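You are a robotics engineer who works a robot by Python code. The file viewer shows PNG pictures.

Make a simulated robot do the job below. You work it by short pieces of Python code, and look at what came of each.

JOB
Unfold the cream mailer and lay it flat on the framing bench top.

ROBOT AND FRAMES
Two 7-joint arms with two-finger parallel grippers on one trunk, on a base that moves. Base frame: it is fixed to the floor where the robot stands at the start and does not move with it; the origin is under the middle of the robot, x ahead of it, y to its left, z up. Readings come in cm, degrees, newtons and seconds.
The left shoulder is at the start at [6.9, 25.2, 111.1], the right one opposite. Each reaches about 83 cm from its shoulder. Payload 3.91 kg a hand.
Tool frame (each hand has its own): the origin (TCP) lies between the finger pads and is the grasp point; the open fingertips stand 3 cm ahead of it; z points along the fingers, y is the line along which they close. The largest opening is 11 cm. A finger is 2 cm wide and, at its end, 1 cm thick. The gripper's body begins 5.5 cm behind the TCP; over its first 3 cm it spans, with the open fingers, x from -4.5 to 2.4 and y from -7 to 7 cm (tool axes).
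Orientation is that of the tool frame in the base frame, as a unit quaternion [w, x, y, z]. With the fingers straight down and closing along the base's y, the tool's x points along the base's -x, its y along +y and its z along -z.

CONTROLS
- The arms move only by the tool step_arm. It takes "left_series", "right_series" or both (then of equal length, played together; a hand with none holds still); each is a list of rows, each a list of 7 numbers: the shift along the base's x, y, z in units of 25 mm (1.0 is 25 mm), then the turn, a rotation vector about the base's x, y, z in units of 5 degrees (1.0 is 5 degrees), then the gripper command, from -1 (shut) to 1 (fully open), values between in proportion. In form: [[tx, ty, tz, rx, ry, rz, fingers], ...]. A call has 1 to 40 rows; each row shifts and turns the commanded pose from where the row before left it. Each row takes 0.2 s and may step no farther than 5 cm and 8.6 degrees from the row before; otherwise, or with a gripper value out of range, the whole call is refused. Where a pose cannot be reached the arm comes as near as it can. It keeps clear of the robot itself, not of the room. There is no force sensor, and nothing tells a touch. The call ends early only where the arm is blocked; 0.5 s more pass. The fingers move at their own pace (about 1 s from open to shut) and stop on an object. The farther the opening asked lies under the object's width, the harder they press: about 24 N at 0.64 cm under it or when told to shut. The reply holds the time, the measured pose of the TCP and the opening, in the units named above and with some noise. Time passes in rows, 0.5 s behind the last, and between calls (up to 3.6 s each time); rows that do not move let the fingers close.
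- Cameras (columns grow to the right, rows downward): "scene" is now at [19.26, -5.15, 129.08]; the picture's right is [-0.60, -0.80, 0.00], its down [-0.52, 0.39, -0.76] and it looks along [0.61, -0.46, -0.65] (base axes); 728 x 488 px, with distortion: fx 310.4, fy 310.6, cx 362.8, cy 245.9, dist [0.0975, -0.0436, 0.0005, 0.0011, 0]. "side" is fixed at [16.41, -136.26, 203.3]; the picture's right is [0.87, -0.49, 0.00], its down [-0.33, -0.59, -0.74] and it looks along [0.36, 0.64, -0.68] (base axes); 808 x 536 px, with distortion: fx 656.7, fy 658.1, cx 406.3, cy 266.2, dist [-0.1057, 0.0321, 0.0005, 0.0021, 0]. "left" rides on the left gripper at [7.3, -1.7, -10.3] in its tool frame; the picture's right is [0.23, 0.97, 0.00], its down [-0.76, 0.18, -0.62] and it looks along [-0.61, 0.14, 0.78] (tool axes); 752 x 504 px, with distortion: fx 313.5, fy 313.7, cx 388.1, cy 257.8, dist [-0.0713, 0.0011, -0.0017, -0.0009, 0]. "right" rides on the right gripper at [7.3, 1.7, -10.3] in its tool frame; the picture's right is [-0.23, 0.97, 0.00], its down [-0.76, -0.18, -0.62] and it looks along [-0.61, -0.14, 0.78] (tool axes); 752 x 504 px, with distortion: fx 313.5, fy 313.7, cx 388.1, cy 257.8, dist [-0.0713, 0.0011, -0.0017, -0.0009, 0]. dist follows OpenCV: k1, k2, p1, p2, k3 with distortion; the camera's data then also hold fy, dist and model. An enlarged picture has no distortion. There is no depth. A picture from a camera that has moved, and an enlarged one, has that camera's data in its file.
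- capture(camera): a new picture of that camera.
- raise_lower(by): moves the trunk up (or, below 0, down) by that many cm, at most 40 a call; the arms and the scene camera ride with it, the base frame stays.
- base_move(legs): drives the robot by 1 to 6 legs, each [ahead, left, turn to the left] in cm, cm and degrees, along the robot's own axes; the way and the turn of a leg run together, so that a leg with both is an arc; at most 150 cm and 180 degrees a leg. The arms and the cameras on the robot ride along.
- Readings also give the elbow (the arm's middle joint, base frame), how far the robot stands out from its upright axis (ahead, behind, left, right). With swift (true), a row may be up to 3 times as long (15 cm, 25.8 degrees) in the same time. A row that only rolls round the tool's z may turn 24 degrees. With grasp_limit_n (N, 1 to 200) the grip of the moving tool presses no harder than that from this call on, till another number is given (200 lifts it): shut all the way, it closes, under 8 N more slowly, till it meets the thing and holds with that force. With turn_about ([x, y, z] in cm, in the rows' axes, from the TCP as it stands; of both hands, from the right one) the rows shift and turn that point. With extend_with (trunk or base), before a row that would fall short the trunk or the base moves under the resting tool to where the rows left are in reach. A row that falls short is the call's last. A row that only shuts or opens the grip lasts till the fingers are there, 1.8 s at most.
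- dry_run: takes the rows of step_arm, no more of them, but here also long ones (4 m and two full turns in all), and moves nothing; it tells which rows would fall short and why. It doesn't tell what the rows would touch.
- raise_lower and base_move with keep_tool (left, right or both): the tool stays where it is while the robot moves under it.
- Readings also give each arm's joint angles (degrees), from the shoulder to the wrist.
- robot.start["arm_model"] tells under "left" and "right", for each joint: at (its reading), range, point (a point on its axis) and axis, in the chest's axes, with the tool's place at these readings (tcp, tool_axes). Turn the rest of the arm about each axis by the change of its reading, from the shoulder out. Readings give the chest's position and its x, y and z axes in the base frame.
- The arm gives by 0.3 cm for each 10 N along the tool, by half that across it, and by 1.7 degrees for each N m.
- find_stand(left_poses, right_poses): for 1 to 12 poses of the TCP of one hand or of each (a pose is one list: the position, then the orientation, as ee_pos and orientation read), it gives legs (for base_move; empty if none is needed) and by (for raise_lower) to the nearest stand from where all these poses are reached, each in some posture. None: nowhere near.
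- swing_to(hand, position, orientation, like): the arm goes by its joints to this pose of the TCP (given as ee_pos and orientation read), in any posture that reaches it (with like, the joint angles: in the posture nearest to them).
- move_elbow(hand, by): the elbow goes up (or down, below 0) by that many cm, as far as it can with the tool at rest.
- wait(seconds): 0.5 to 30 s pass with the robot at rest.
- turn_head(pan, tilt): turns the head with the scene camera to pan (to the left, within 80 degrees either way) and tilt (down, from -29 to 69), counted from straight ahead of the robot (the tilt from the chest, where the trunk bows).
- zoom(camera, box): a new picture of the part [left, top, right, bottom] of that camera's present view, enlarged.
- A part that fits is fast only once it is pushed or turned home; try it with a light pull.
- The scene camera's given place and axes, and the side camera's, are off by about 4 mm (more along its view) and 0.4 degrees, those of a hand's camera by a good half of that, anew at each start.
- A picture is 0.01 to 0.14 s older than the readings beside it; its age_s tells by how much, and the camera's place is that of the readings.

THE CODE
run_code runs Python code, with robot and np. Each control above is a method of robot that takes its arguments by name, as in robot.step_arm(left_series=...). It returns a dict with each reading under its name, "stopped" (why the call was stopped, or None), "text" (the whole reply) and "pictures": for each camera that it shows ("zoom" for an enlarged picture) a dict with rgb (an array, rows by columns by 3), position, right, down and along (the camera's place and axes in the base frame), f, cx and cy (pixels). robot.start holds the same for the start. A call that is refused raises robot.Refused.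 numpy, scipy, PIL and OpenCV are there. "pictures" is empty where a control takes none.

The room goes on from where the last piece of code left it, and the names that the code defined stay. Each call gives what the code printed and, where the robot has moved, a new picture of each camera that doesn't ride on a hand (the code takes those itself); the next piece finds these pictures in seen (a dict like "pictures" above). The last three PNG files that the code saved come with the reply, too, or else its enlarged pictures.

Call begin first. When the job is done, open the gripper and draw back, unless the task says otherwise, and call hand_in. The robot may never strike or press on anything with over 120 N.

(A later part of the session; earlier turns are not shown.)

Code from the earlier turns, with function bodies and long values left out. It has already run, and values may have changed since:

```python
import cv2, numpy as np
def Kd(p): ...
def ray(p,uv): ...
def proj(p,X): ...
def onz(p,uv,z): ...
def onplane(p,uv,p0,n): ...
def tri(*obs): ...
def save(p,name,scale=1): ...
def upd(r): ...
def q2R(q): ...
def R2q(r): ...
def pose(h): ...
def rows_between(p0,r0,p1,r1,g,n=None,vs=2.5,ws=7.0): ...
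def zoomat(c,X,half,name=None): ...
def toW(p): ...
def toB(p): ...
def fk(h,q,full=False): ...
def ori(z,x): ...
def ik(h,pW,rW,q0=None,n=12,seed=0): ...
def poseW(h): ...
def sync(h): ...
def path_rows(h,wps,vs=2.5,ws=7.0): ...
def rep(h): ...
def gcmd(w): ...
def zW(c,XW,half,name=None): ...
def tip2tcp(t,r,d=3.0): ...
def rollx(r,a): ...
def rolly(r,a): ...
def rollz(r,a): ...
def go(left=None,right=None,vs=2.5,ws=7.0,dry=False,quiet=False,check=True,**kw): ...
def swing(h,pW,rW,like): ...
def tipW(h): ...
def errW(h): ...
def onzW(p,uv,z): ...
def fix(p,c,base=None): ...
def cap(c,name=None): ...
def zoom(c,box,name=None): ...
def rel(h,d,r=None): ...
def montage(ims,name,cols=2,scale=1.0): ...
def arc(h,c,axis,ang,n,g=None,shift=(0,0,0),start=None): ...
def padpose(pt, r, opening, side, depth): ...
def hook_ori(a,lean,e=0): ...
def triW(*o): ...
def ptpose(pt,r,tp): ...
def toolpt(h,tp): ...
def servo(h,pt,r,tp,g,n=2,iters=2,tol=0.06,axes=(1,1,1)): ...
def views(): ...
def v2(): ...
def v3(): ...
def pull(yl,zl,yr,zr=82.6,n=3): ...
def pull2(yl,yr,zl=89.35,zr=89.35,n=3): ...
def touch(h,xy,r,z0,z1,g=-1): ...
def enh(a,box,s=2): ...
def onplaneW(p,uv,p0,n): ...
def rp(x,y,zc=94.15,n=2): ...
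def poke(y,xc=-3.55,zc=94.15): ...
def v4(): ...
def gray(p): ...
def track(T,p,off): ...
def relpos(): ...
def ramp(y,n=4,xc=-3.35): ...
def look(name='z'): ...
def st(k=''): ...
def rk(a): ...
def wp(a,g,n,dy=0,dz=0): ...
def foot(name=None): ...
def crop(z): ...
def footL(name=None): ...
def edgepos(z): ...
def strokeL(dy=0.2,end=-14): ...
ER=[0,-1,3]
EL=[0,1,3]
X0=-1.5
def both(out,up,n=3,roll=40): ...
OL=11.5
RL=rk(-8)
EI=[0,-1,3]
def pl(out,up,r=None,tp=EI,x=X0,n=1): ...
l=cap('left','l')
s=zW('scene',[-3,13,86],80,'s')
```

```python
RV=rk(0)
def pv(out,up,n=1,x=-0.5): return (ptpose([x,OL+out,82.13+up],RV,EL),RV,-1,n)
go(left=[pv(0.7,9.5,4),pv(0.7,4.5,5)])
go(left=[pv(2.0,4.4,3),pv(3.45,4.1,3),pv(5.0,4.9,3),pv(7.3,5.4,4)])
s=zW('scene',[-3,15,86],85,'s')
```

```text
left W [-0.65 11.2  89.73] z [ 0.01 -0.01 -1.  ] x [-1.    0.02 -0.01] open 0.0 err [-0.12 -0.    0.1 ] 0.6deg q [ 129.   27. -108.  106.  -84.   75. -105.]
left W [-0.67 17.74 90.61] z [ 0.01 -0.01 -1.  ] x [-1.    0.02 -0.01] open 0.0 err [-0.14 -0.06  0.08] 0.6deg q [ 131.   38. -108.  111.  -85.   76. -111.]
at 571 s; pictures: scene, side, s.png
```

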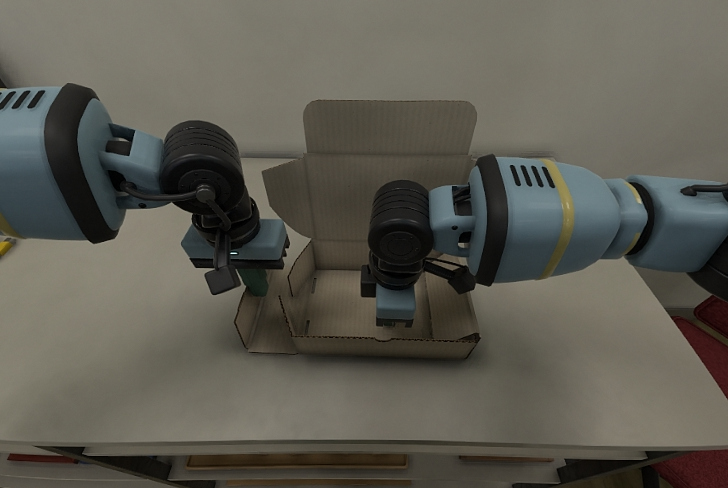

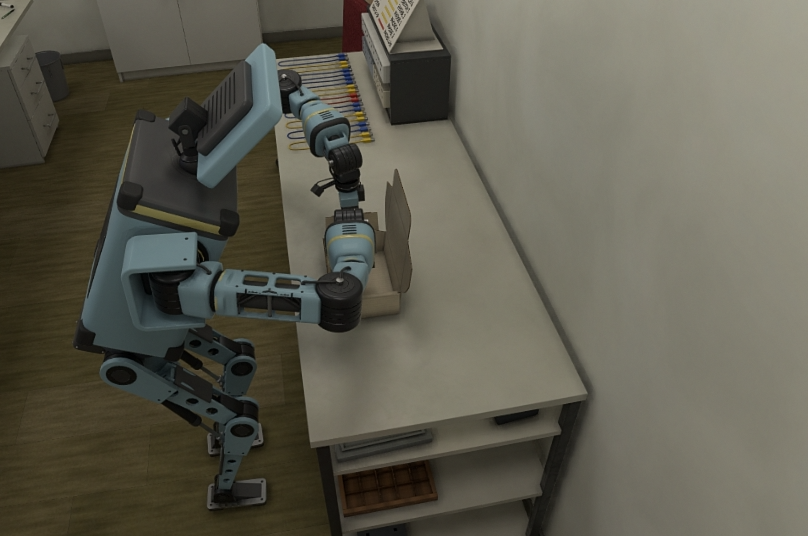

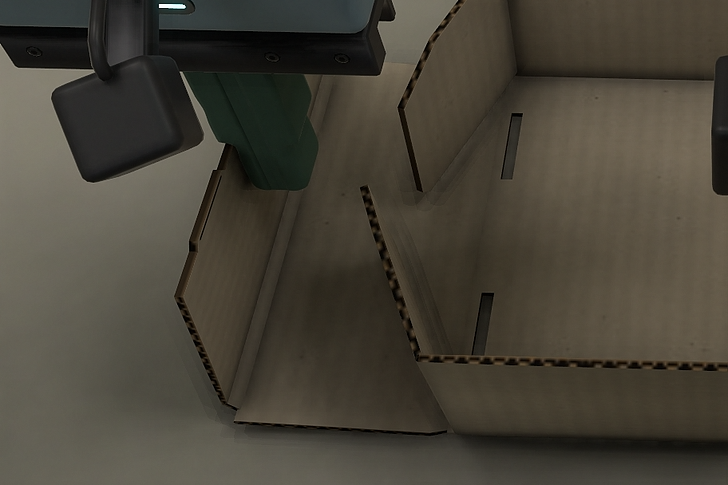

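```python
w=[pv(7.5-5.6*np.cos(np.radians(a)),0.15+5.6*np.sin(np.radians(a))) for a in np.arange(96,177,8)]
go(left=w)
go(left=[pv(13.3,-0.2,2)])
s0=zW('scene',[-3,19,84],85)
go(left=[pv(13.3,4,4),pv(13.3,12,4)])
s=zW('scene',[-3,19,84],85); l=cap('left','l'); montage([s0,s],'s',2)
```

```text
left W [-0.58 23.59 85.98] z [ 0.01 -0.01 -1.  ] x [-1.    0.02 -0.01] open 0.0 err [-0.06  0.01  0.31] 0.5deg q [ 126.   46. -112.  111.  -91.   72. -118.]
left W [-0.66 23.83 85.27] z [ 0.   -0.01 -1.  ] x [-1.    0.03 -0.  ] open 0.0 err [-0.13  0.03  0.34] 0.7deg q [ 126.   46. -112.  111.  -91.   72. -118.]
left W [-0.64 23.63 97.35] z [ 0. -0. -1.] x [-1.    0.02 -0.  ] open 0.0 err [-0.12 -0.17  0.22] 0.2deg q [ 137.   48. -106.  112.  -79.   84. -120.]
at 576 s; pictures: scene, side, l.png, s.png
```

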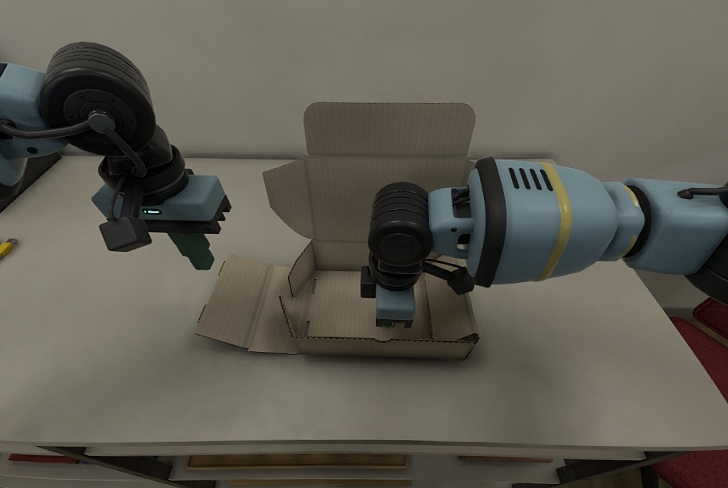

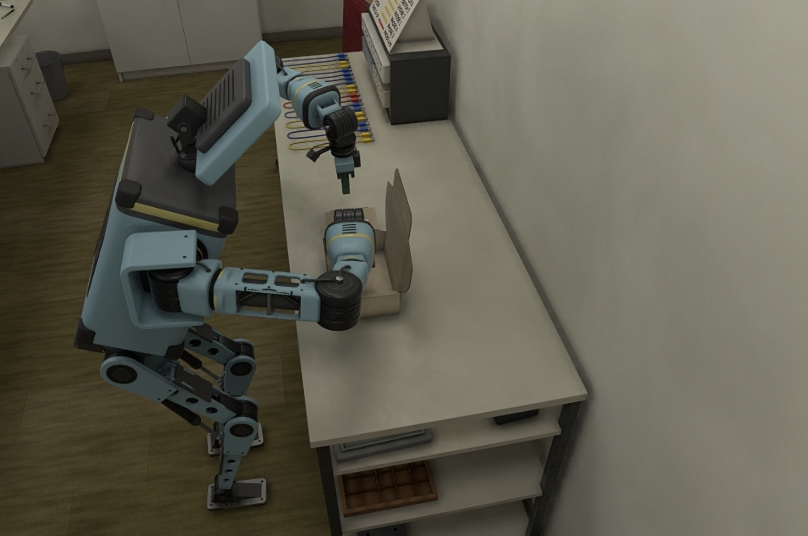

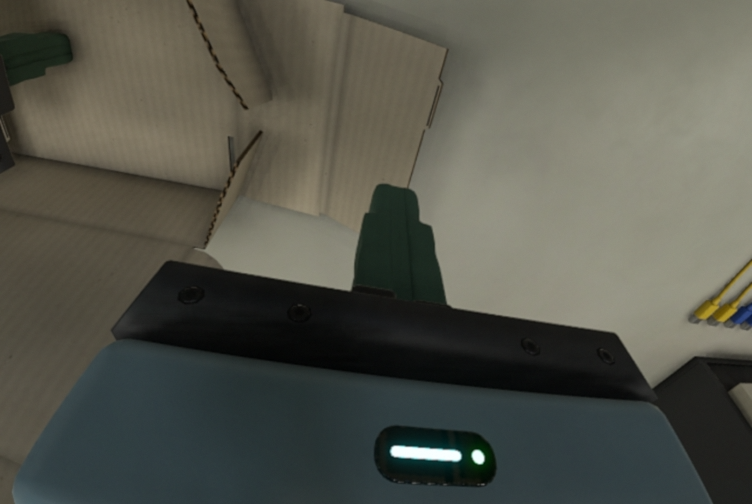

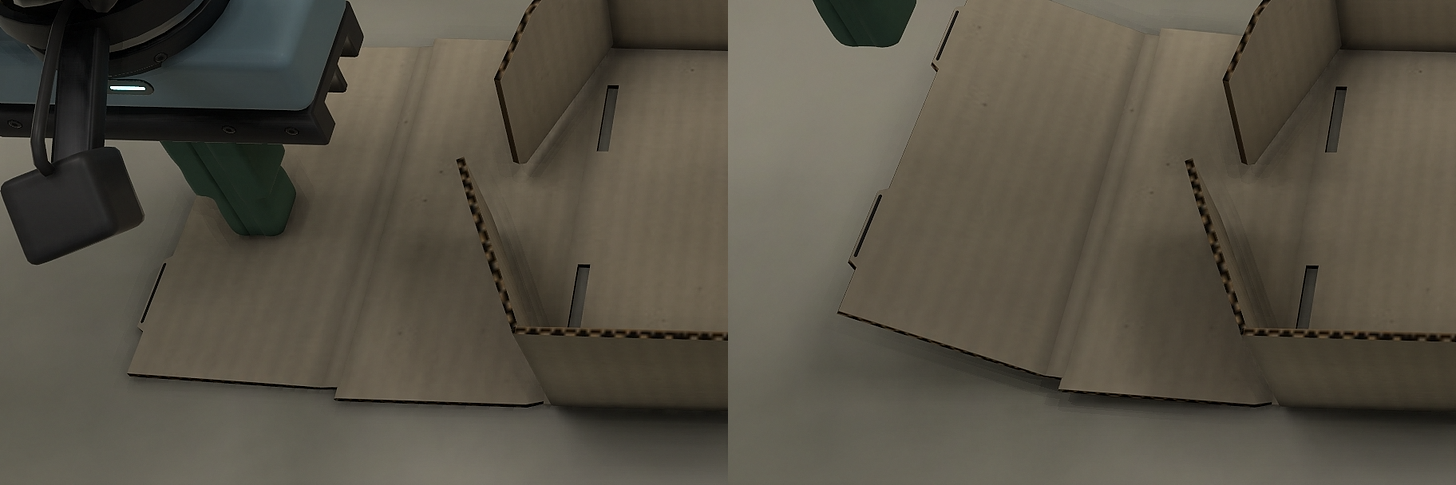

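```python
print('edge',triW((s,(110,313)),(l,(447,48))),'P',triW((s,(332,390)),(l,(345,5))))
go(left=[pv(8.7,3,4),pv(8.7,0.3,3),pv(8.7,-0.9,3)])
s0=zW('scene',[-3,19,84],85)
r=upd(robot.wait(seconds=10))
go(left=[pv(8.7,3,4),pv(13.3,12,4)])
s=zW('scene',[-3,19,84],85); l=cap('left','l'); montage([s0,s],'s',2)
```

```text
edge (array([-7.1 , 25.71, 86.86]), array([0.02, 0.02])) P (array([-7.94, 19.22, 82.68]), array([0.03, 0.03]))
left W [-0.44 19.23 85.23] z [ 0.  0. -1.] x [-1.    0.03 -0.  ] open 0.0 err [0.09 0.03 1.  ] 0.3deg q [ 124.   38. -112.  109.  -91.   72. -112.]
left W [-0.59 23.69 97.28] z [ 0.   -0.01 -1.  ] x [-1.    0.03 -0.  ] open 0.0 err [-0.07 -0.11  0.15] 0.4deg q [ 134.   48. -105.  112.  -80.   84. -120.]
at 591 s; pictures: scene, side, l.png, s.png
```

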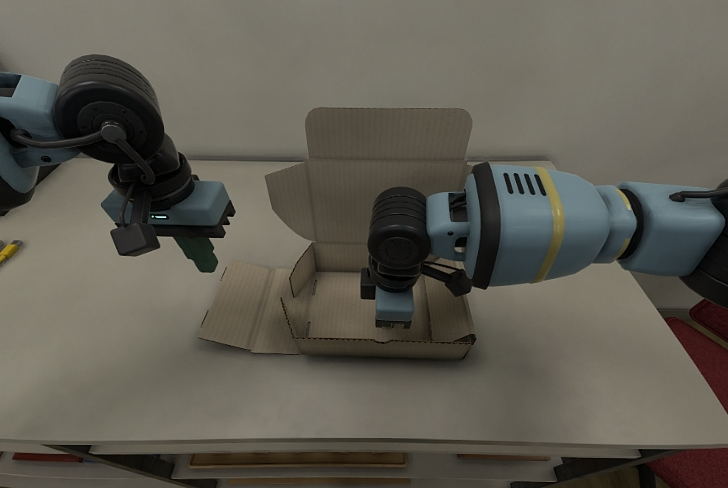

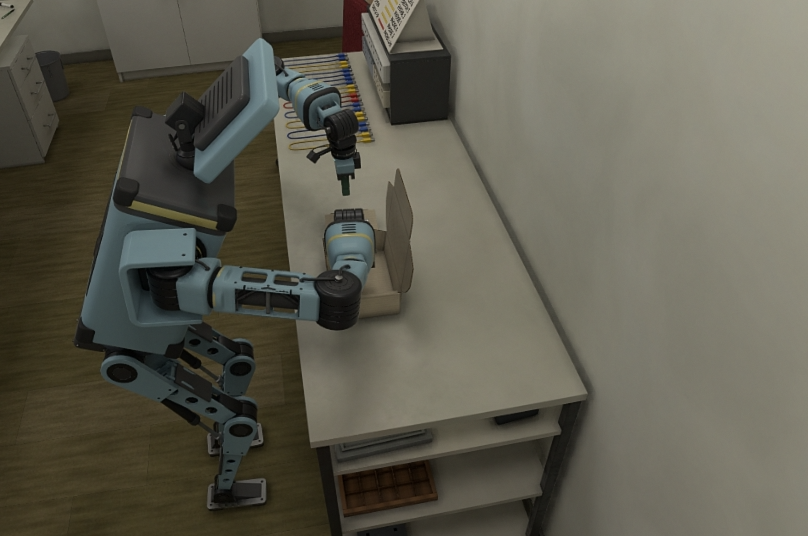

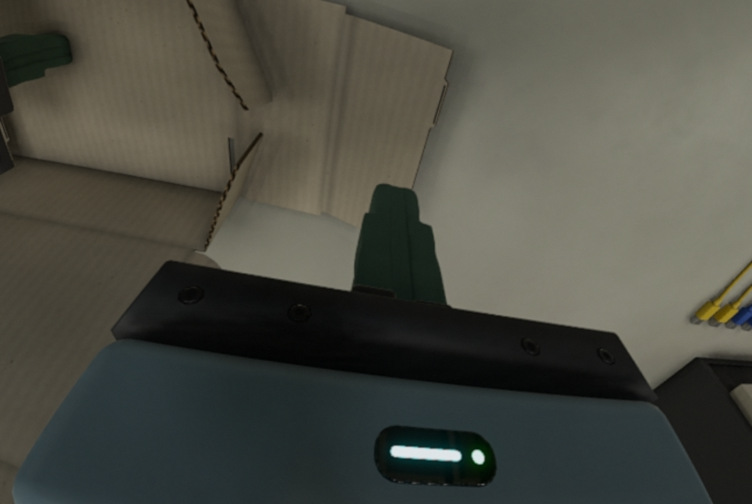

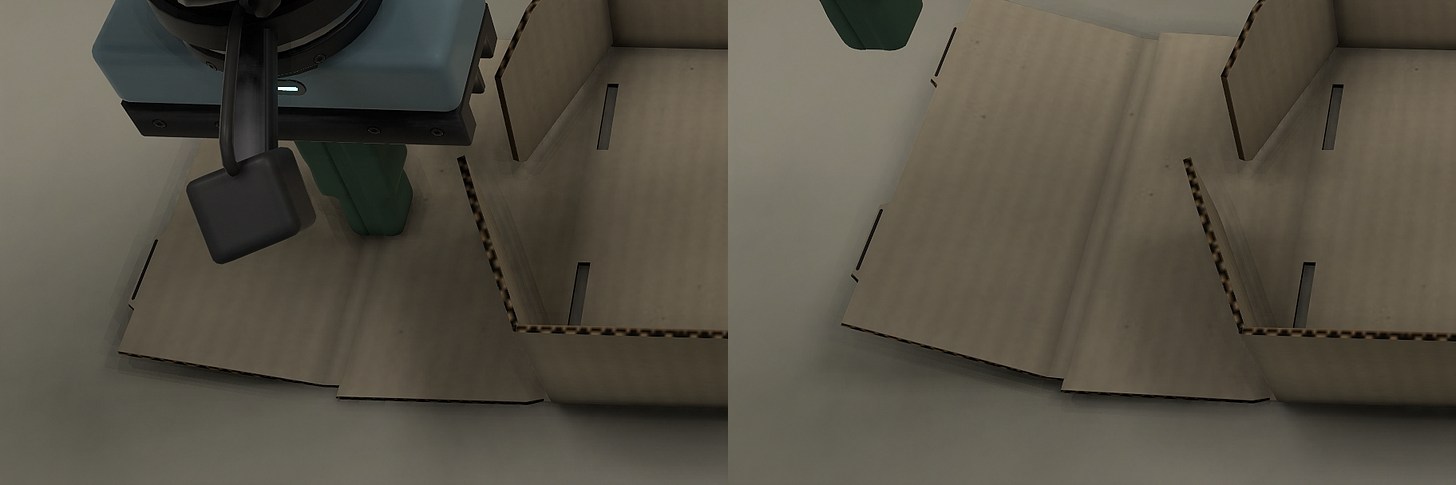

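```python
print('edge',triW((s,(113,324)),(l,(452,52))),'P',triW((s,(333,390)),(l,(346,5))))
go(left=[pv(13.3,5,3),pv(13.3,0.5,5),pv(13.3,-0.3,2)])
r=upd(robot.wait(seconds=30))
go(left=[pv(13.3,4,4),pv(13.3,12,4)])
s0=zW('scene',[-3,19,84],85); l0=cap('left')
r=upd(robot.wait(seconds=10))
s=zW('scene',[-3,19,84],85); l=cap('left','l'); montage([s0,s],'s',2)
```

```text
edge (array([-6.92, 26.19, 85.65]), array([0.14, 0.14])) P (array([-7.94, 19.18, 82.58]), array([0.07, 0.07]))
left W [-0.44 23.75 85.33] z [ 0. -0. -1.] x [-1.    0.03 -0.  ] open 0.0 err [ 0.08 -0.05  0.5 ] 0.3deg q [ 123.   46. -111.  110.  -93.   72. -118.]
left W [-0.64 23.82 97.3 ] z [ 0. -0. -1.] x [-1.    0.03 -0.  ] open 0.0 err [-0.12  0.02  0.17] 0.1deg q [ 134.   48. -104.  112.  -80.   84. -120.]
at 635 s; pictures: scene, side, l.png, s.png
```

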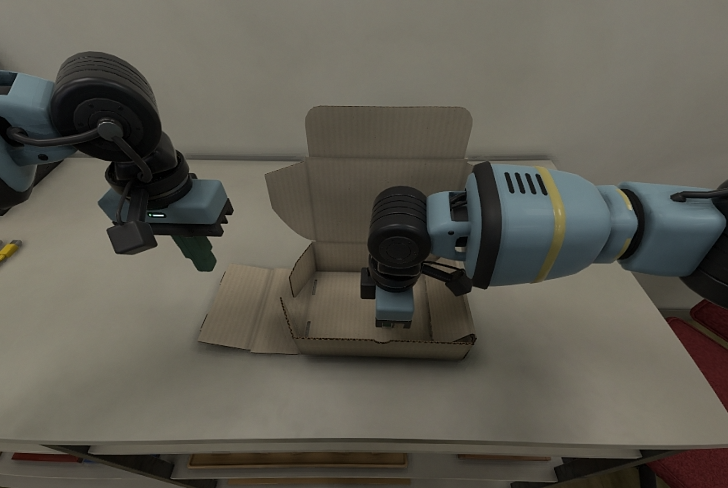

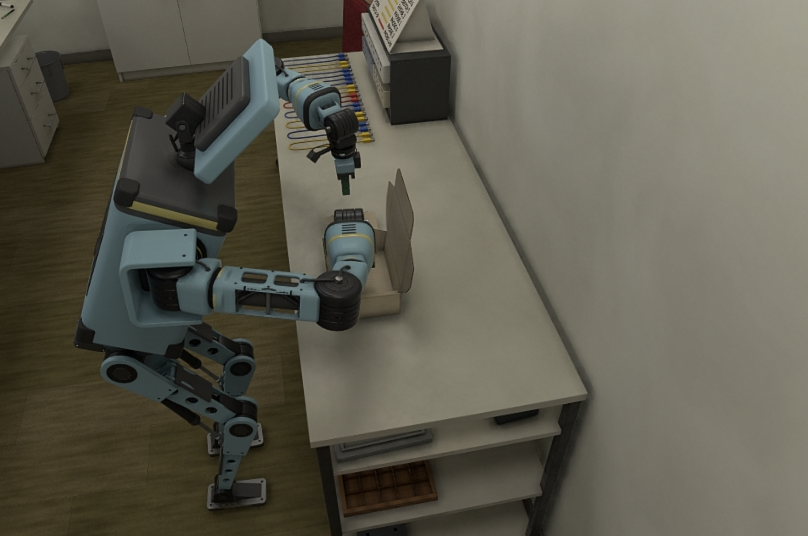

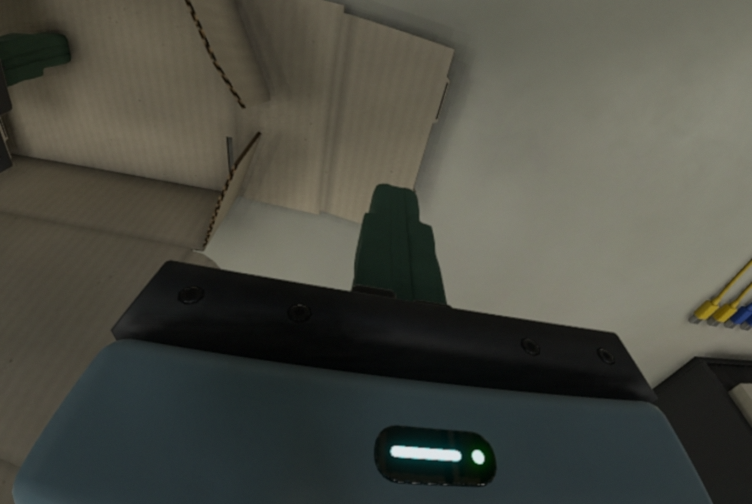

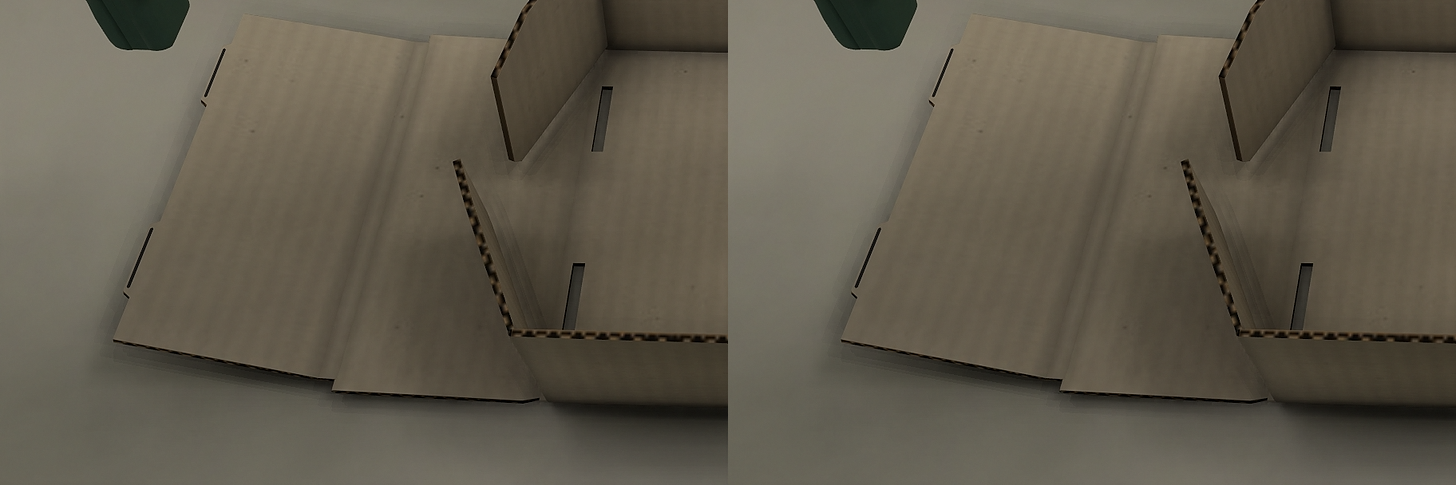

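```python
print('edge',triW((s,(113,340)),(l,(454,48))),'P',triW((s,(332,392)),(l,(344,5))))
go(right=[rel('right',[0,0,2])+(-1,3),rel('right',[0,0,12])+(-1,6),([-3,-12,99],rk(5),-1,None),(ptpose([-1.5,-13,93.5],rk(40),ER),rk(40),-1,None)])
go(left=[(tip2tcp([-2.5,5,94],RV),RV,-1,None),(tip2tcp([-2.5,5,83.3],RV),RV,-1,6),(tip2tcp([-2.5,5,81.0],RV),RV,-1,4)])
zr=zW('right',[-6,-13,88.5],100,'zr'); s1=zW('scene',[-7.5,-12,87],45,'s')
```

```text
edge (array([-7.07, 26.64, 84.64]), array([0.03, 0.03])) P (array([-7.89, 19.3 , 82.28]), array([0.04, 0.04]))
right W [ -1.5  -13.97  96.5 ] z [ 0.01  0.65 -0.76] x [-1.    0.02  0.  ] open 0.0 err [0.03 0.19 0.06] 0.3deg q [107.  58. -79. 115. 108. -60.  53.]
left W [-2.35  4.99 85.36] z [ 0.01 -0.01 -1.  ] x [-1.    0.03 -0.01] open 0.0 err [ 0.15 -0.01  1.36] 0.5deg q [ 123.   17. -108.  102.  -90.   72.  -98.]
at 645 s; pictures: scene, side, zr.png, s.png
```

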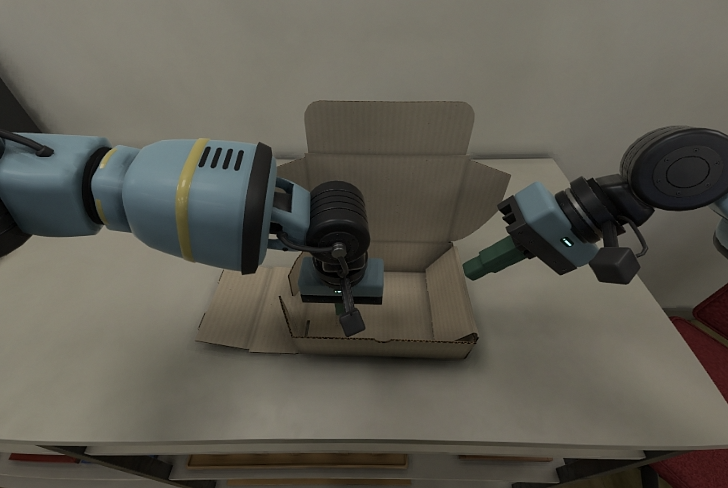

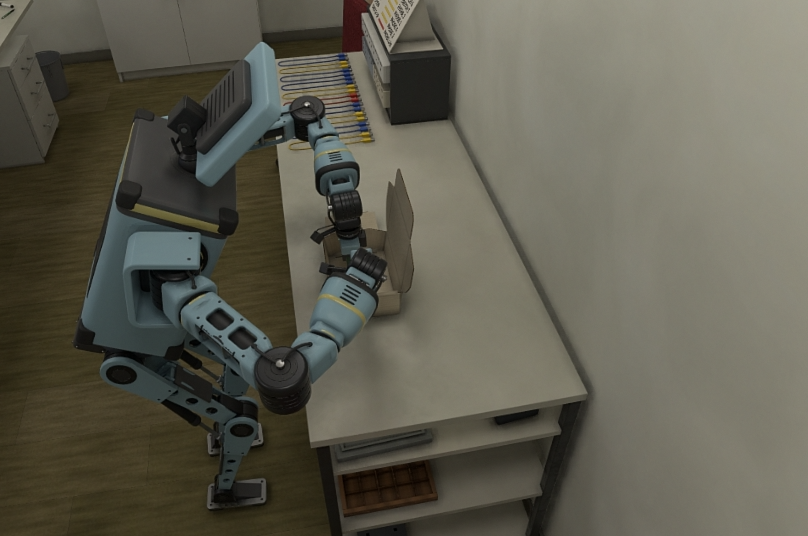

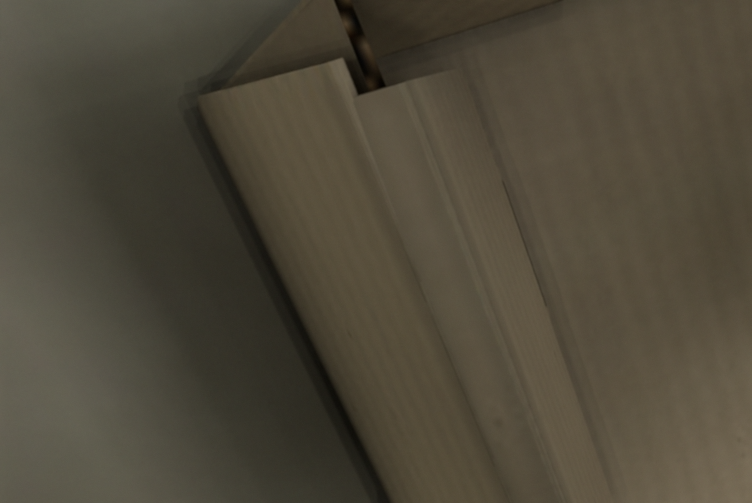

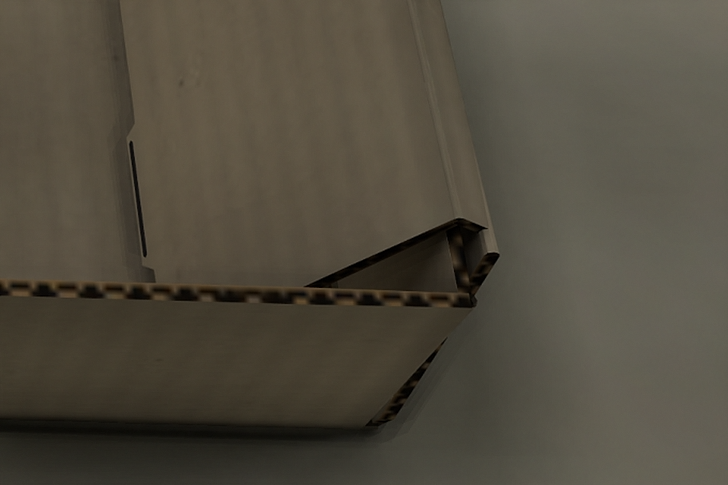

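```python
print('Q',triW((s1,(458,218)),(zr,(412,80))),'O',onzW(zr,(199,95),82.05),onzW(zr,(388,500),82.05),onzW(s1,(372,425),82.05))
print([onzW(zr,(560,500),zz) for zz in (89.8,90.0)])
```

```text
Q (array([ -8.34, -12.45,  90.17]), array([0.2, 0.2])) O [ -8.62 -12.74  82.05] [ -0.8  -13.07  82.05] [ -8.69 -12.97  82.05]
[array([ -2.15, -12.47,  89.8 ]), array([ -2.24, -12.55,  90.  ])]
at 645 s; pictures: none, as the robot has not moved
```

```python
OR=-12.92
def pr(out,up,r,tp,n=1,x=X0): return (ptpose([x,OR-out,82.13+up],r,tp),r,-1,n)
RR=rk(40)
go(right=[pr(-1.6,9,RR,ER,3),pr(-1.5,7.15,RR,ER,3)],quiet=True)
for o,u in ((-0.7,7.15),(0.0,7.2),(0.7,7.25),(1.4,7.25),(2.0,7.15)):
    go(right=[pr(o,u,RR,ER,3)],quiet=True); e=errW('right'); print(o,u,e,errW('left'))
    if np.abs(e).max()>0.95: break
go(right=[rel('right',[0,0,3.5])+(-1,4),pr(1.5,11,rk(8),EL,None)])
zr=zW('right',[-6,-13,88.5],110,'zr'); s1=zW('scene',[-7.5,-12,87],50,'s')
```

```text
-0.7 7.15 [-0.04  0.14  0.05] [ 0.16 -0.01  1.36]
0.0 7.2 [-0.04  0.57  0.02] [ 0.16 -0.    1.36]
0.7 7.25 [-0.16  0.92  0.2 ] [ 0.13 -0.23  1.25]
1.4 7.25 [-0.17  0.26  0.46] [ 0.13 -0.24  1.25]
2.0 7.15 [-0.16  0.22  0.37] [ 0.13 -0.24  1.25]
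right W [ -1.61 -15.54  96.01] z [ 0.01  0.14 -0.99] x [-1.    0.03 -0.  ] open 0.0 err [-0.08  0.29  0.05] 0.2deg q [119.  46. -86. 114.  95. -86.  70.]
at 655 s; pictures: scene, side, zr.png, s.png
```

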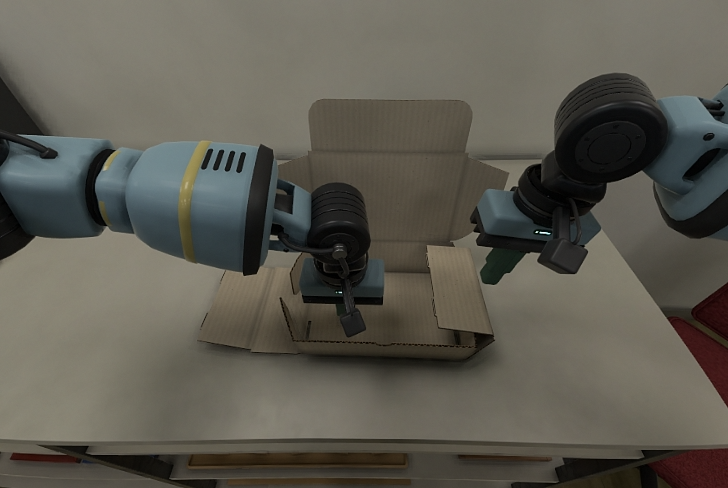

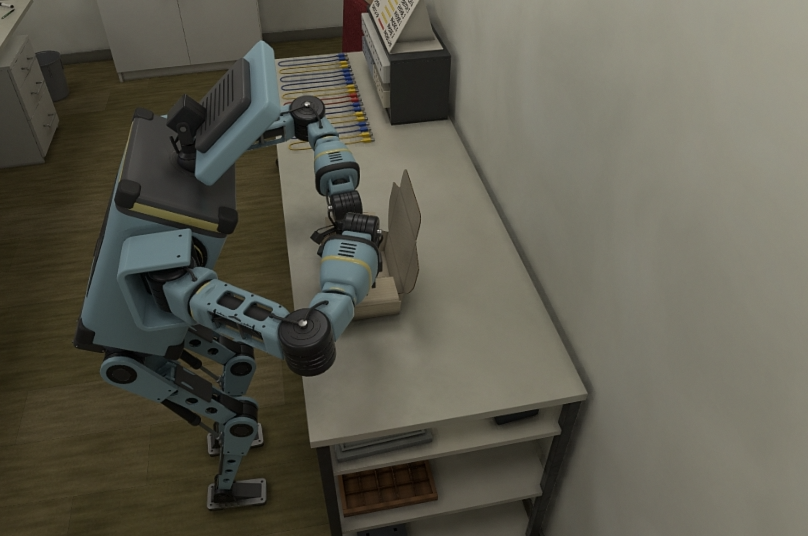

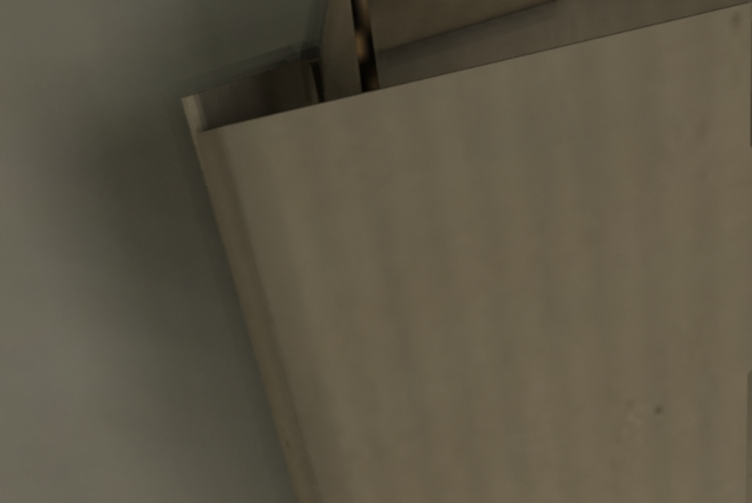

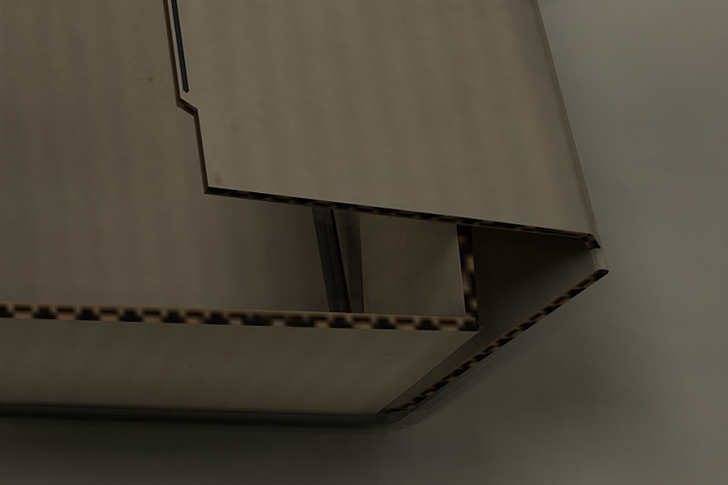

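```python
Q=triW((s1,(592,235)),(zr,(222,127))); print('Q',Q,'edge',triW((s1,(208,187)),(zr,(748,3))),'O',onzW(s1,(383,413),82.13))
OR=-13.1
q=Q[0]; out0=(OR-(q[1]-0.17))-1.2; up0=q[2]-82.13+0.1; a0=np.degrees(np.arctan2(out0,up0)); r0=np.hypot(out0,up0); print(out0,up0,a0,r0)
RR=rk(8)
go(right=[pr(out0,10.5,RR,EL,2),pr(out0,up0+0.4,RR,EL,4)])
for b0,b1 in ((a0,30),(30,50),(50,70)):
    w=[]
    for a in np.linspace(b0,b1,6)[1:]:
        rad=r0-0.1*(a-a0)/58
        w.append(pr(rad*np.sin(np.radians(a)),rad*np.cos(np.radians(a)),RR,EL))
    go(right=w)
    if np.abs(errW('right')).max()>0.7: break
go(right=[rel('right',[0,-0.8,2])+(-1,3),rel('right',[0,0,7])+(-1,4),(tip2tcp([-2,-17,94.5],RV),RV,-1,4)])
rr=cap('right','r'); s=zW('scene',[-3,-15,86],80,'s')
```

```text
Q (array([ -8.58, -14.96,  90.11]), array([0.21, 0.21])) edge (array([-8.09, -7.94, 90.91]), array([0.14, 0.14])) O [ -8.79 -13.15  82.13]
0.8315501510127323 8.077646784128524 5.877586941328871 8.120335782638005
right W [ -1.66 -15.04  93.43] z [ 0.01  0.14 -0.99] x [-1.    0.03 -0.  ] open 0.0 err [-0.12  0.3  -0.01] 0.2deg q [116.  46. -88. 114.  92. -84.  70.]
right W [ -1.53 -18.38  91.88] z [ 0.01  0.14 -0.99] x [-1.    0.03 -0.  ] open 0.0 err [ 0.01  0.17 -0.08] 0.2deg q [114.  51. -88. 115.  90. -83.  66.]
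right W [ -1.73 -20.46  89.96] z [ 0.01  0.14 -0.99] x [-1.    0.03 -0.  ] open 0.0 err [-0.2   0.21 -0.17] 0.2deg q [113.  54. -90. 115.  89. -81.  63.]
right W [ -1.62 -21.82  87.73] z [ 0.01  0.14 -0.99] x [-1.    0.03 -0.  ] open 0.0 err [-0.09  0.21  0.03] 0.2deg q [111.  55. -91. 114.  87. -78.  60.]
right W [ -2.09 -16.66  97.35] z [ 0.  0. -1.] x [-1.    0.02  0.  ] open 0.0 err [-0.09  0.34 -0.15] 0.1deg q [124.  44. -88. 114.  96. -94.  72.]
at 663 s; pictures: scene, side, r.png, s.png
```

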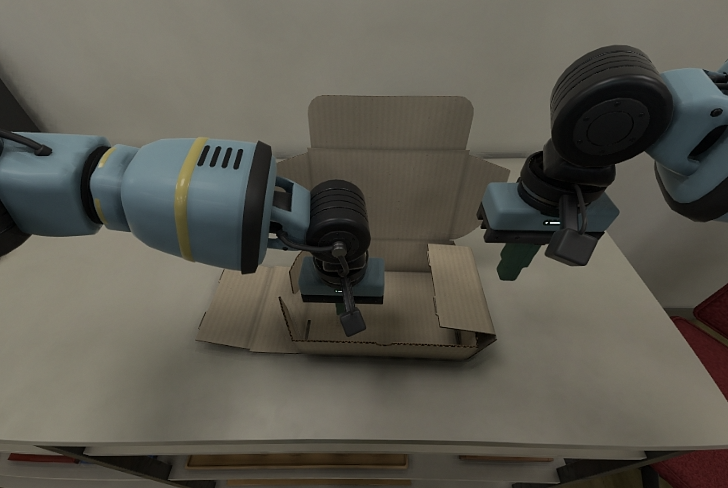

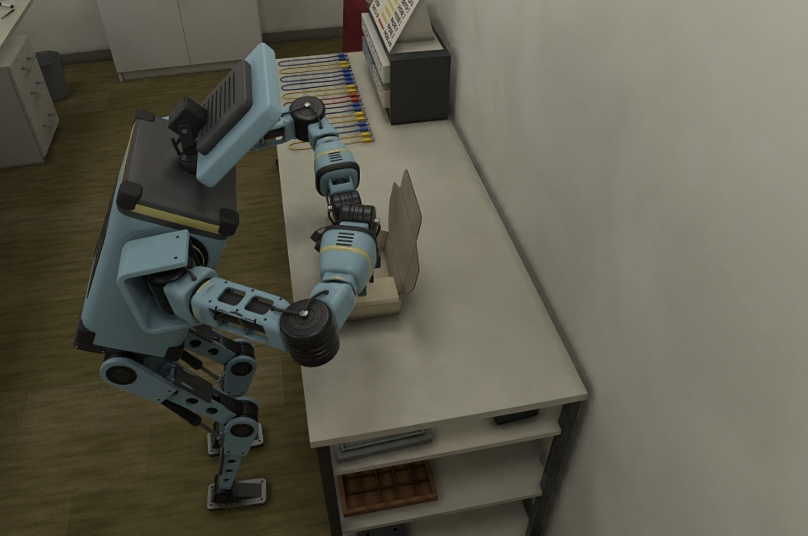

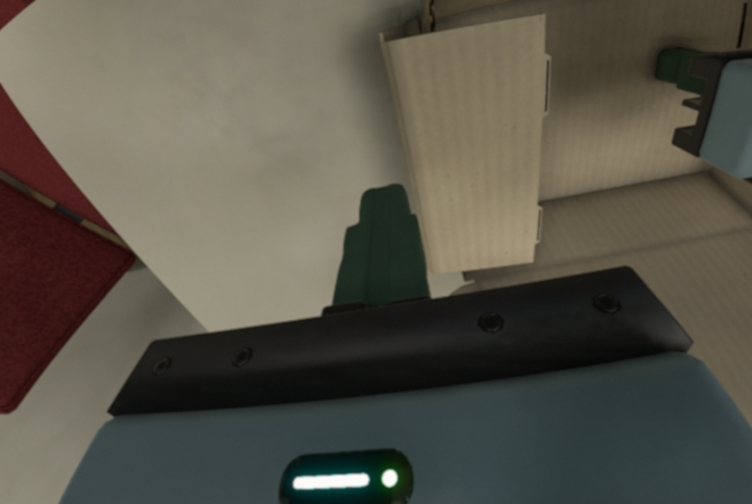

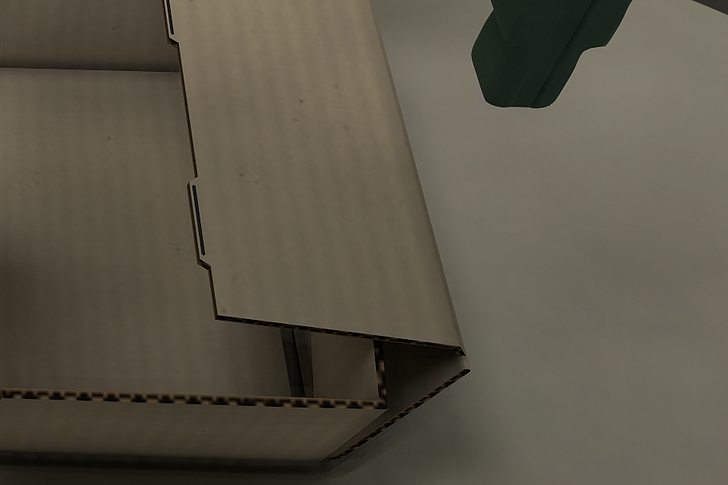

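```python
print(triW((s,(460,348)),(rr,(393,41))),triW((s,(217,316)),(rr,(545,15))))
for xx in (-8.1,-8.3,-8.5): print(onplaneW(s,(460,348),[xx,0,0],[1,0,0]))
out0,up0=1.2,7.5; a0=np.degrees(np.arctan2(out0,up0)); r0=np.hypot(out0,up0)
go(right=[pr(out0,10.5,RR,EL,3),pr(out0,up0+0.2,RR,EL,4)])
w=[]
for a in np.linspace(a0,32,6)[1:]:
    rad=r0-0.17*(a-a0)/58
    w.append(pr(rad*np.sin(np.radians(a)),rad*np.cos(np.radians(a)),RR,EL))
go(right=w)
s=zW('scene',[-3,-15,86],80,'s')
```

```text
(array([ -8.53, -14.88,  90.17]), array([0.34, 0.34])) (array([-7.99, -7.96, 90.93]), array([0.22, 0.22]))
[ -8.1  -15.71  88.82]
[ -8.3  -15.53  89.22]
[ -8.5  -15.35  89.62]
right W [ -1.6  -15.49  92.77] z [ 0.    0.14 -0.99] x [-1.    0.03  0.  ] open 0.0 err [-0.06  0.21  0.11] 0.2deg q [118.  46. -89. 114.  93. -83.  70.]
right W [ -1.61 -18.33  91.62] z [ 0.    0.14 -0.99] x [-1.    0.03 -0.  ] open 0.0 err [-0.08  0.16  0.27] 0.2deg q [116.  51. -89. 115.  92. -82.  66.]
at 666 s; pictures: scene, side, s.png
```

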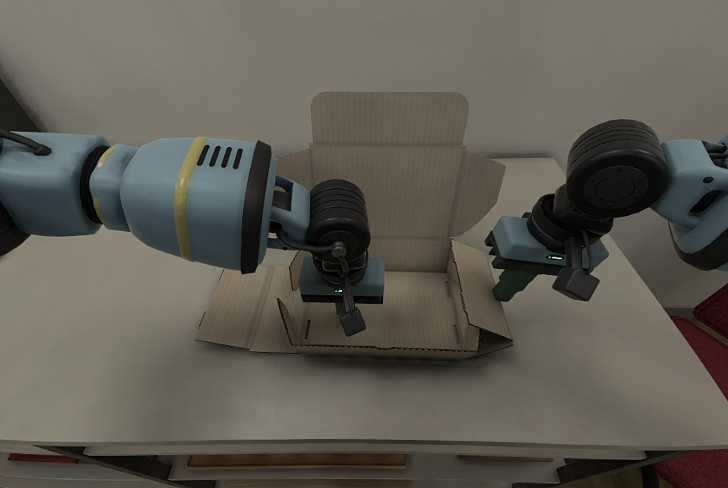

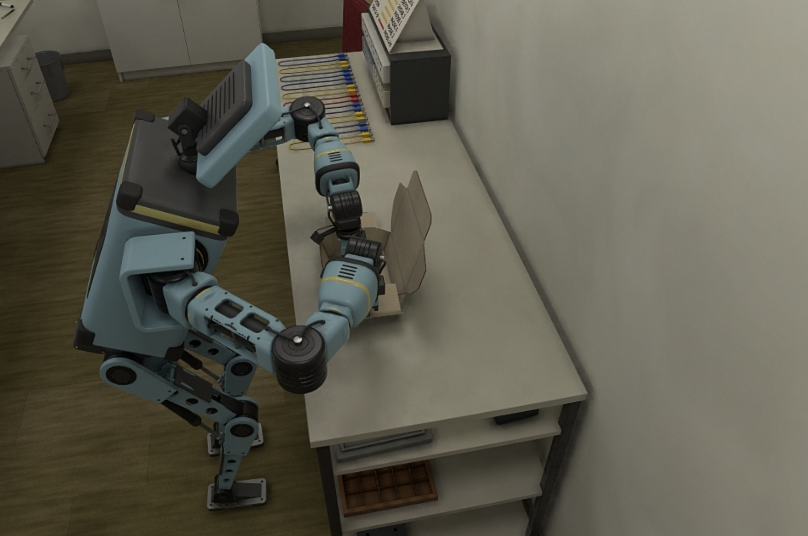

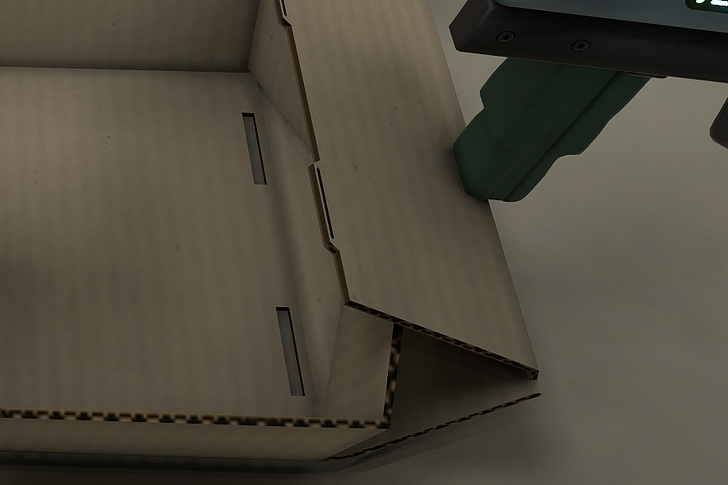

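```python
for b0,b1 in ((32,50),(50,68)):
    w=[]
    for a in np.linspace(b0,b1,6)[1:]:
        rad=r0-0.17*(a-a0)/58
        w.append(pr(rad*np.sin(np.radians(a)),rad*np.cos(np.radians(a)),RR,EL))
    go(right=w)
    if np.abs(errW('right')).max()>0.7: break
go(right=[rel('right',[0,-0.8,2])+(-1,3),rel('right',[0,0,7])+(-1,4),(tip2tcp([-2,-17,95],RV),RV,-1,4)])
rr=cap('right','r'); s=zW('scene',[-3,-15,86],80,'s')
```

```text
right W [ -1.71 -20.14  89.9 ] z [ 0.    0.14 -0.99] x [-1.    0.03  0.  ] open 0.0 err [-0.17  0.09  0.13] 0.2deg q [114.  53. -90. 115.  90. -81.  64.]
right W [ -1.67 -21.24  87.77] z [ 0.    0.14 -0.99] x [-1.    0.03  0.  ] open 0.0 err [-0.14  0.15  0.03] 0.3deg q [112.  55. -91. 115.  88. -79.  62.]
right W [ -2.19 -16.63  97.96] z [ 0.01  0.   -1.  ] x [-1.    0.02 -0.01] open 0.0 err [-0.19  0.37 -0.04] 0.4deg q [123.  44. -87. 114.  96. -94.  72.]
at 671 s; pictures: scene, side, r.png, s.png
```

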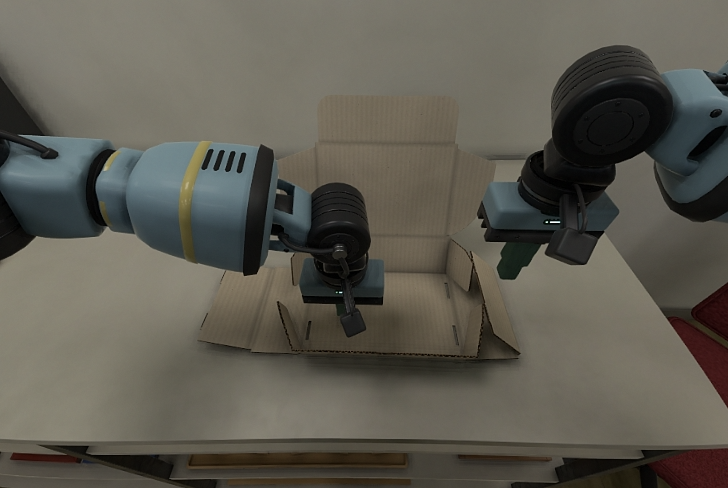

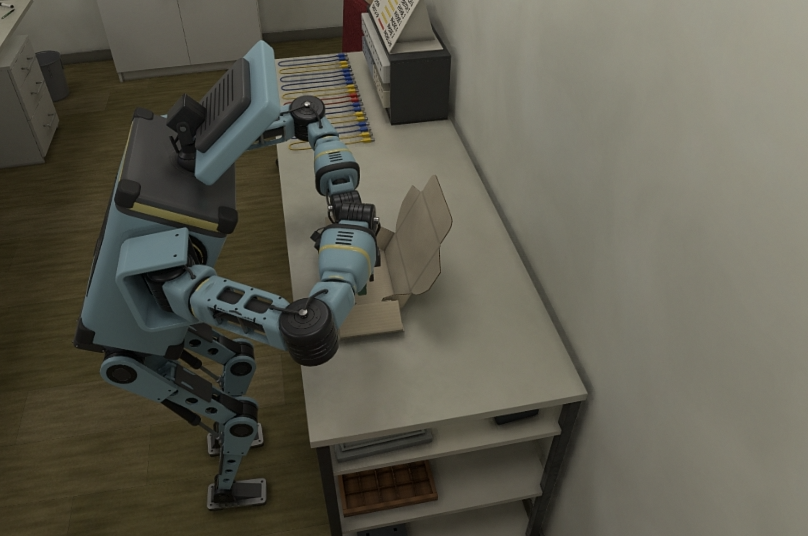

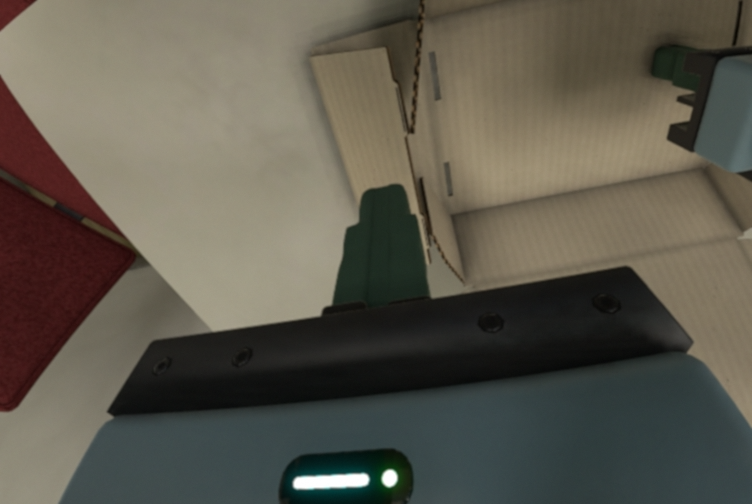

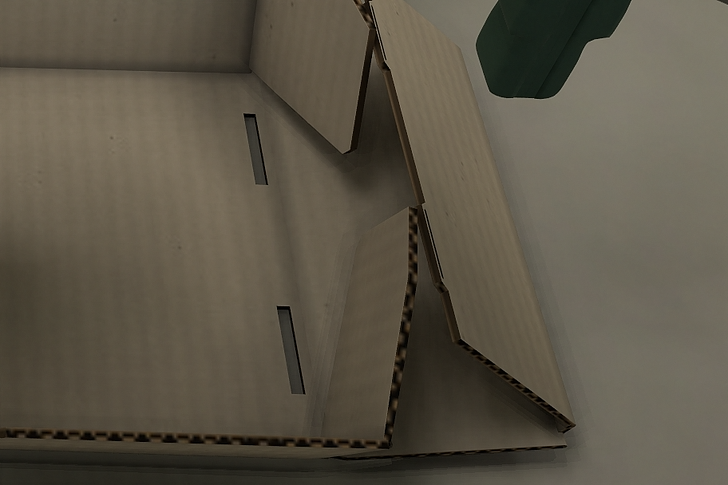

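```python
print(triW((s,(458,340)),(rr,(387,48))))
def pw(out,up,n=1,x=-0.3): return (ptpose([x,OR-out,82.13+up],RV,ER),RV,-1,n)
go(right=[pw(0.9,11,4),pw(0.9,4.6,6)])
go(right=[pw(2.2,4.5,3),pw(3.45,4.3,3),pw(5.0,4.9,3),pw(7.3,5.4,4)])
w=[pw(7.5-5.6*np.cos(np.radians(a)),0.15+5.6*np.sin(np.radians(a))) for a in np.arange(96,177,8)]
go(right=w)
go(right=[pw(13.3,-0.2,2)])
s0=zW('scene',[-3,-20,84],85,'s')
```

```text
(array([ -8.18, -15.27,  89.66]), array([0.19, 0.19]))
right W [ -0.3  -12.74  89.65] z [ 0.  0. -1.] x [-1.    0.02 -0.  ] open 0.0 err [-0.03  0.26 -0.08] 0.3deg q [116.  37. -93. 109.  87. -87.  74.]
right W [ -0.31 -19.18  90.44] z [ 0.    0.01 -1.  ] x [-1.    0.03 -0.  ] open 0.0 err [-0.03  0.22 -0.09] 0.4deg q [116.  47. -91. 112.  87. -88.  67.]
right W [ -0.3  -25.02  85.56] z [ 0.  0. -1.] x [-1.    0.02 -0.  ] open 0.0 err [-0.02  0.17 -0.11] 0.3deg q [111.  54. -94. 111.  82. -82.  59.]
right W [ -0.42 -24.99  85.34] z [ 0.  0. -1.] x [-1.    0.02 -0.  ] open 0.0 err [-0.15  0.41  0.41] 0.3deg q [110.  54. -94. 111.  82. -82.  58.]
at 680 s; pictures: scene, side, s.png
```

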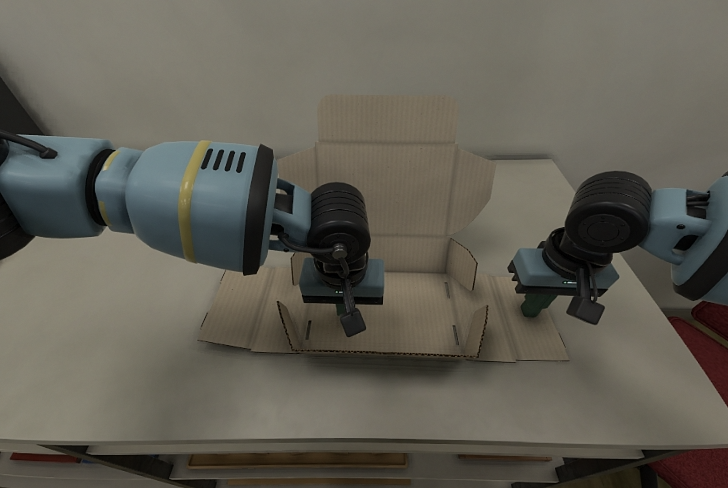

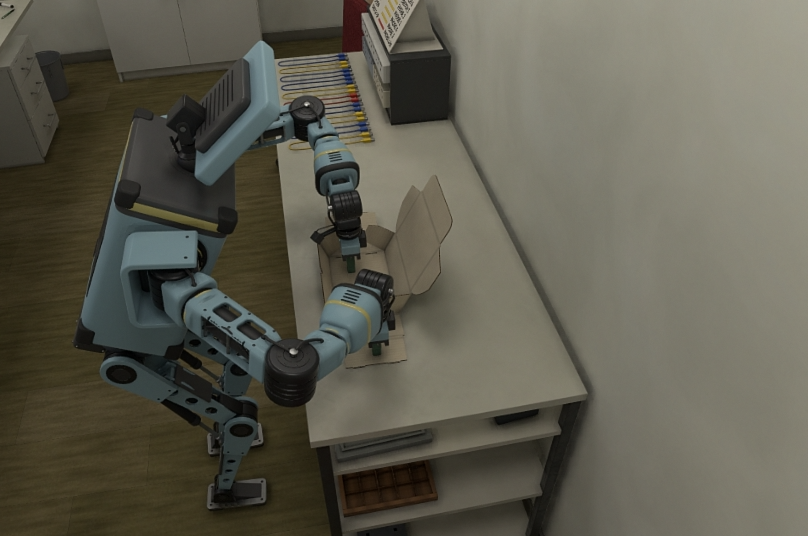

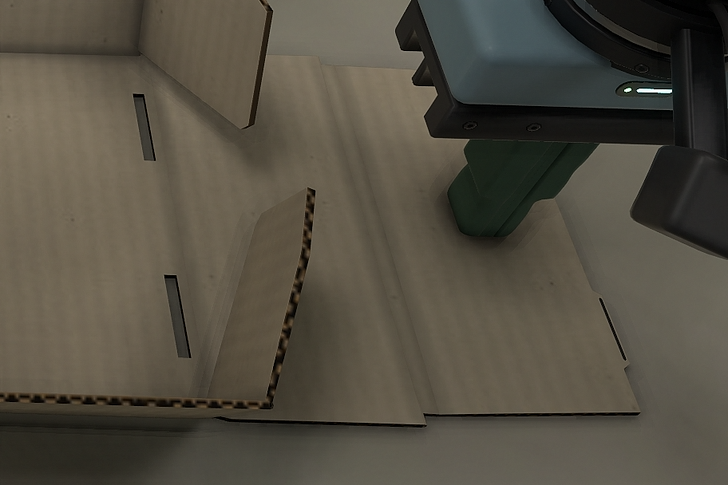

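```python
OL=11.3
go(left=[rel('left',[0,0,2])+(-1,3),rel('left',[0,0,12])+(-1,6),pv(13.3,12,None),pv(13.3,3,4),pv(13.3,0.5,3),pv(13.3,-0.3,2)])
for i in range(4): r=upd(robot.wait(seconds=30))
go(left=[pv(13.3,4,4),pv(13.3,12,4)],right=[pw(13.3,4,4),pw(13.3,12,4)])
sl=zW('scene',[-3,19,84],85); sr=zW('scene',[-3,-20,84],85); montage([sl,sr],'s',2); l=cap('left','l'); rr=cap('right','r')
```

```text
left W [-0.79 23.69 85.3 ] z [ 0. -0. -1.] x [-1.    0.03 -0.  ] open 0.0 err [-0.27  0.09  0.47] 0.3deg q [ 121.   46. -109.  110.  -94.   74. -118.]
left W [-0.78 23.43 97.27] z [ 0. -0. -1.] x [-1.    0.03 -0.  ] open 0.0 err [-0.25 -0.17  0.14] 0.2deg q [ 134.   48. -103.  112.  -80.   85. -119.]
right W [ -0.24 -25.27  96.99] z [ 0.  0. -1.] x [-1.    0.02 -0.  ] open 0.0 err [ 0.03  0.13 -0.14] 0.4deg q [122.  56. -88. 112.  94. -94.  58.]
at 808 s; pictures: scene, side, s.png, l.png, r.png
```

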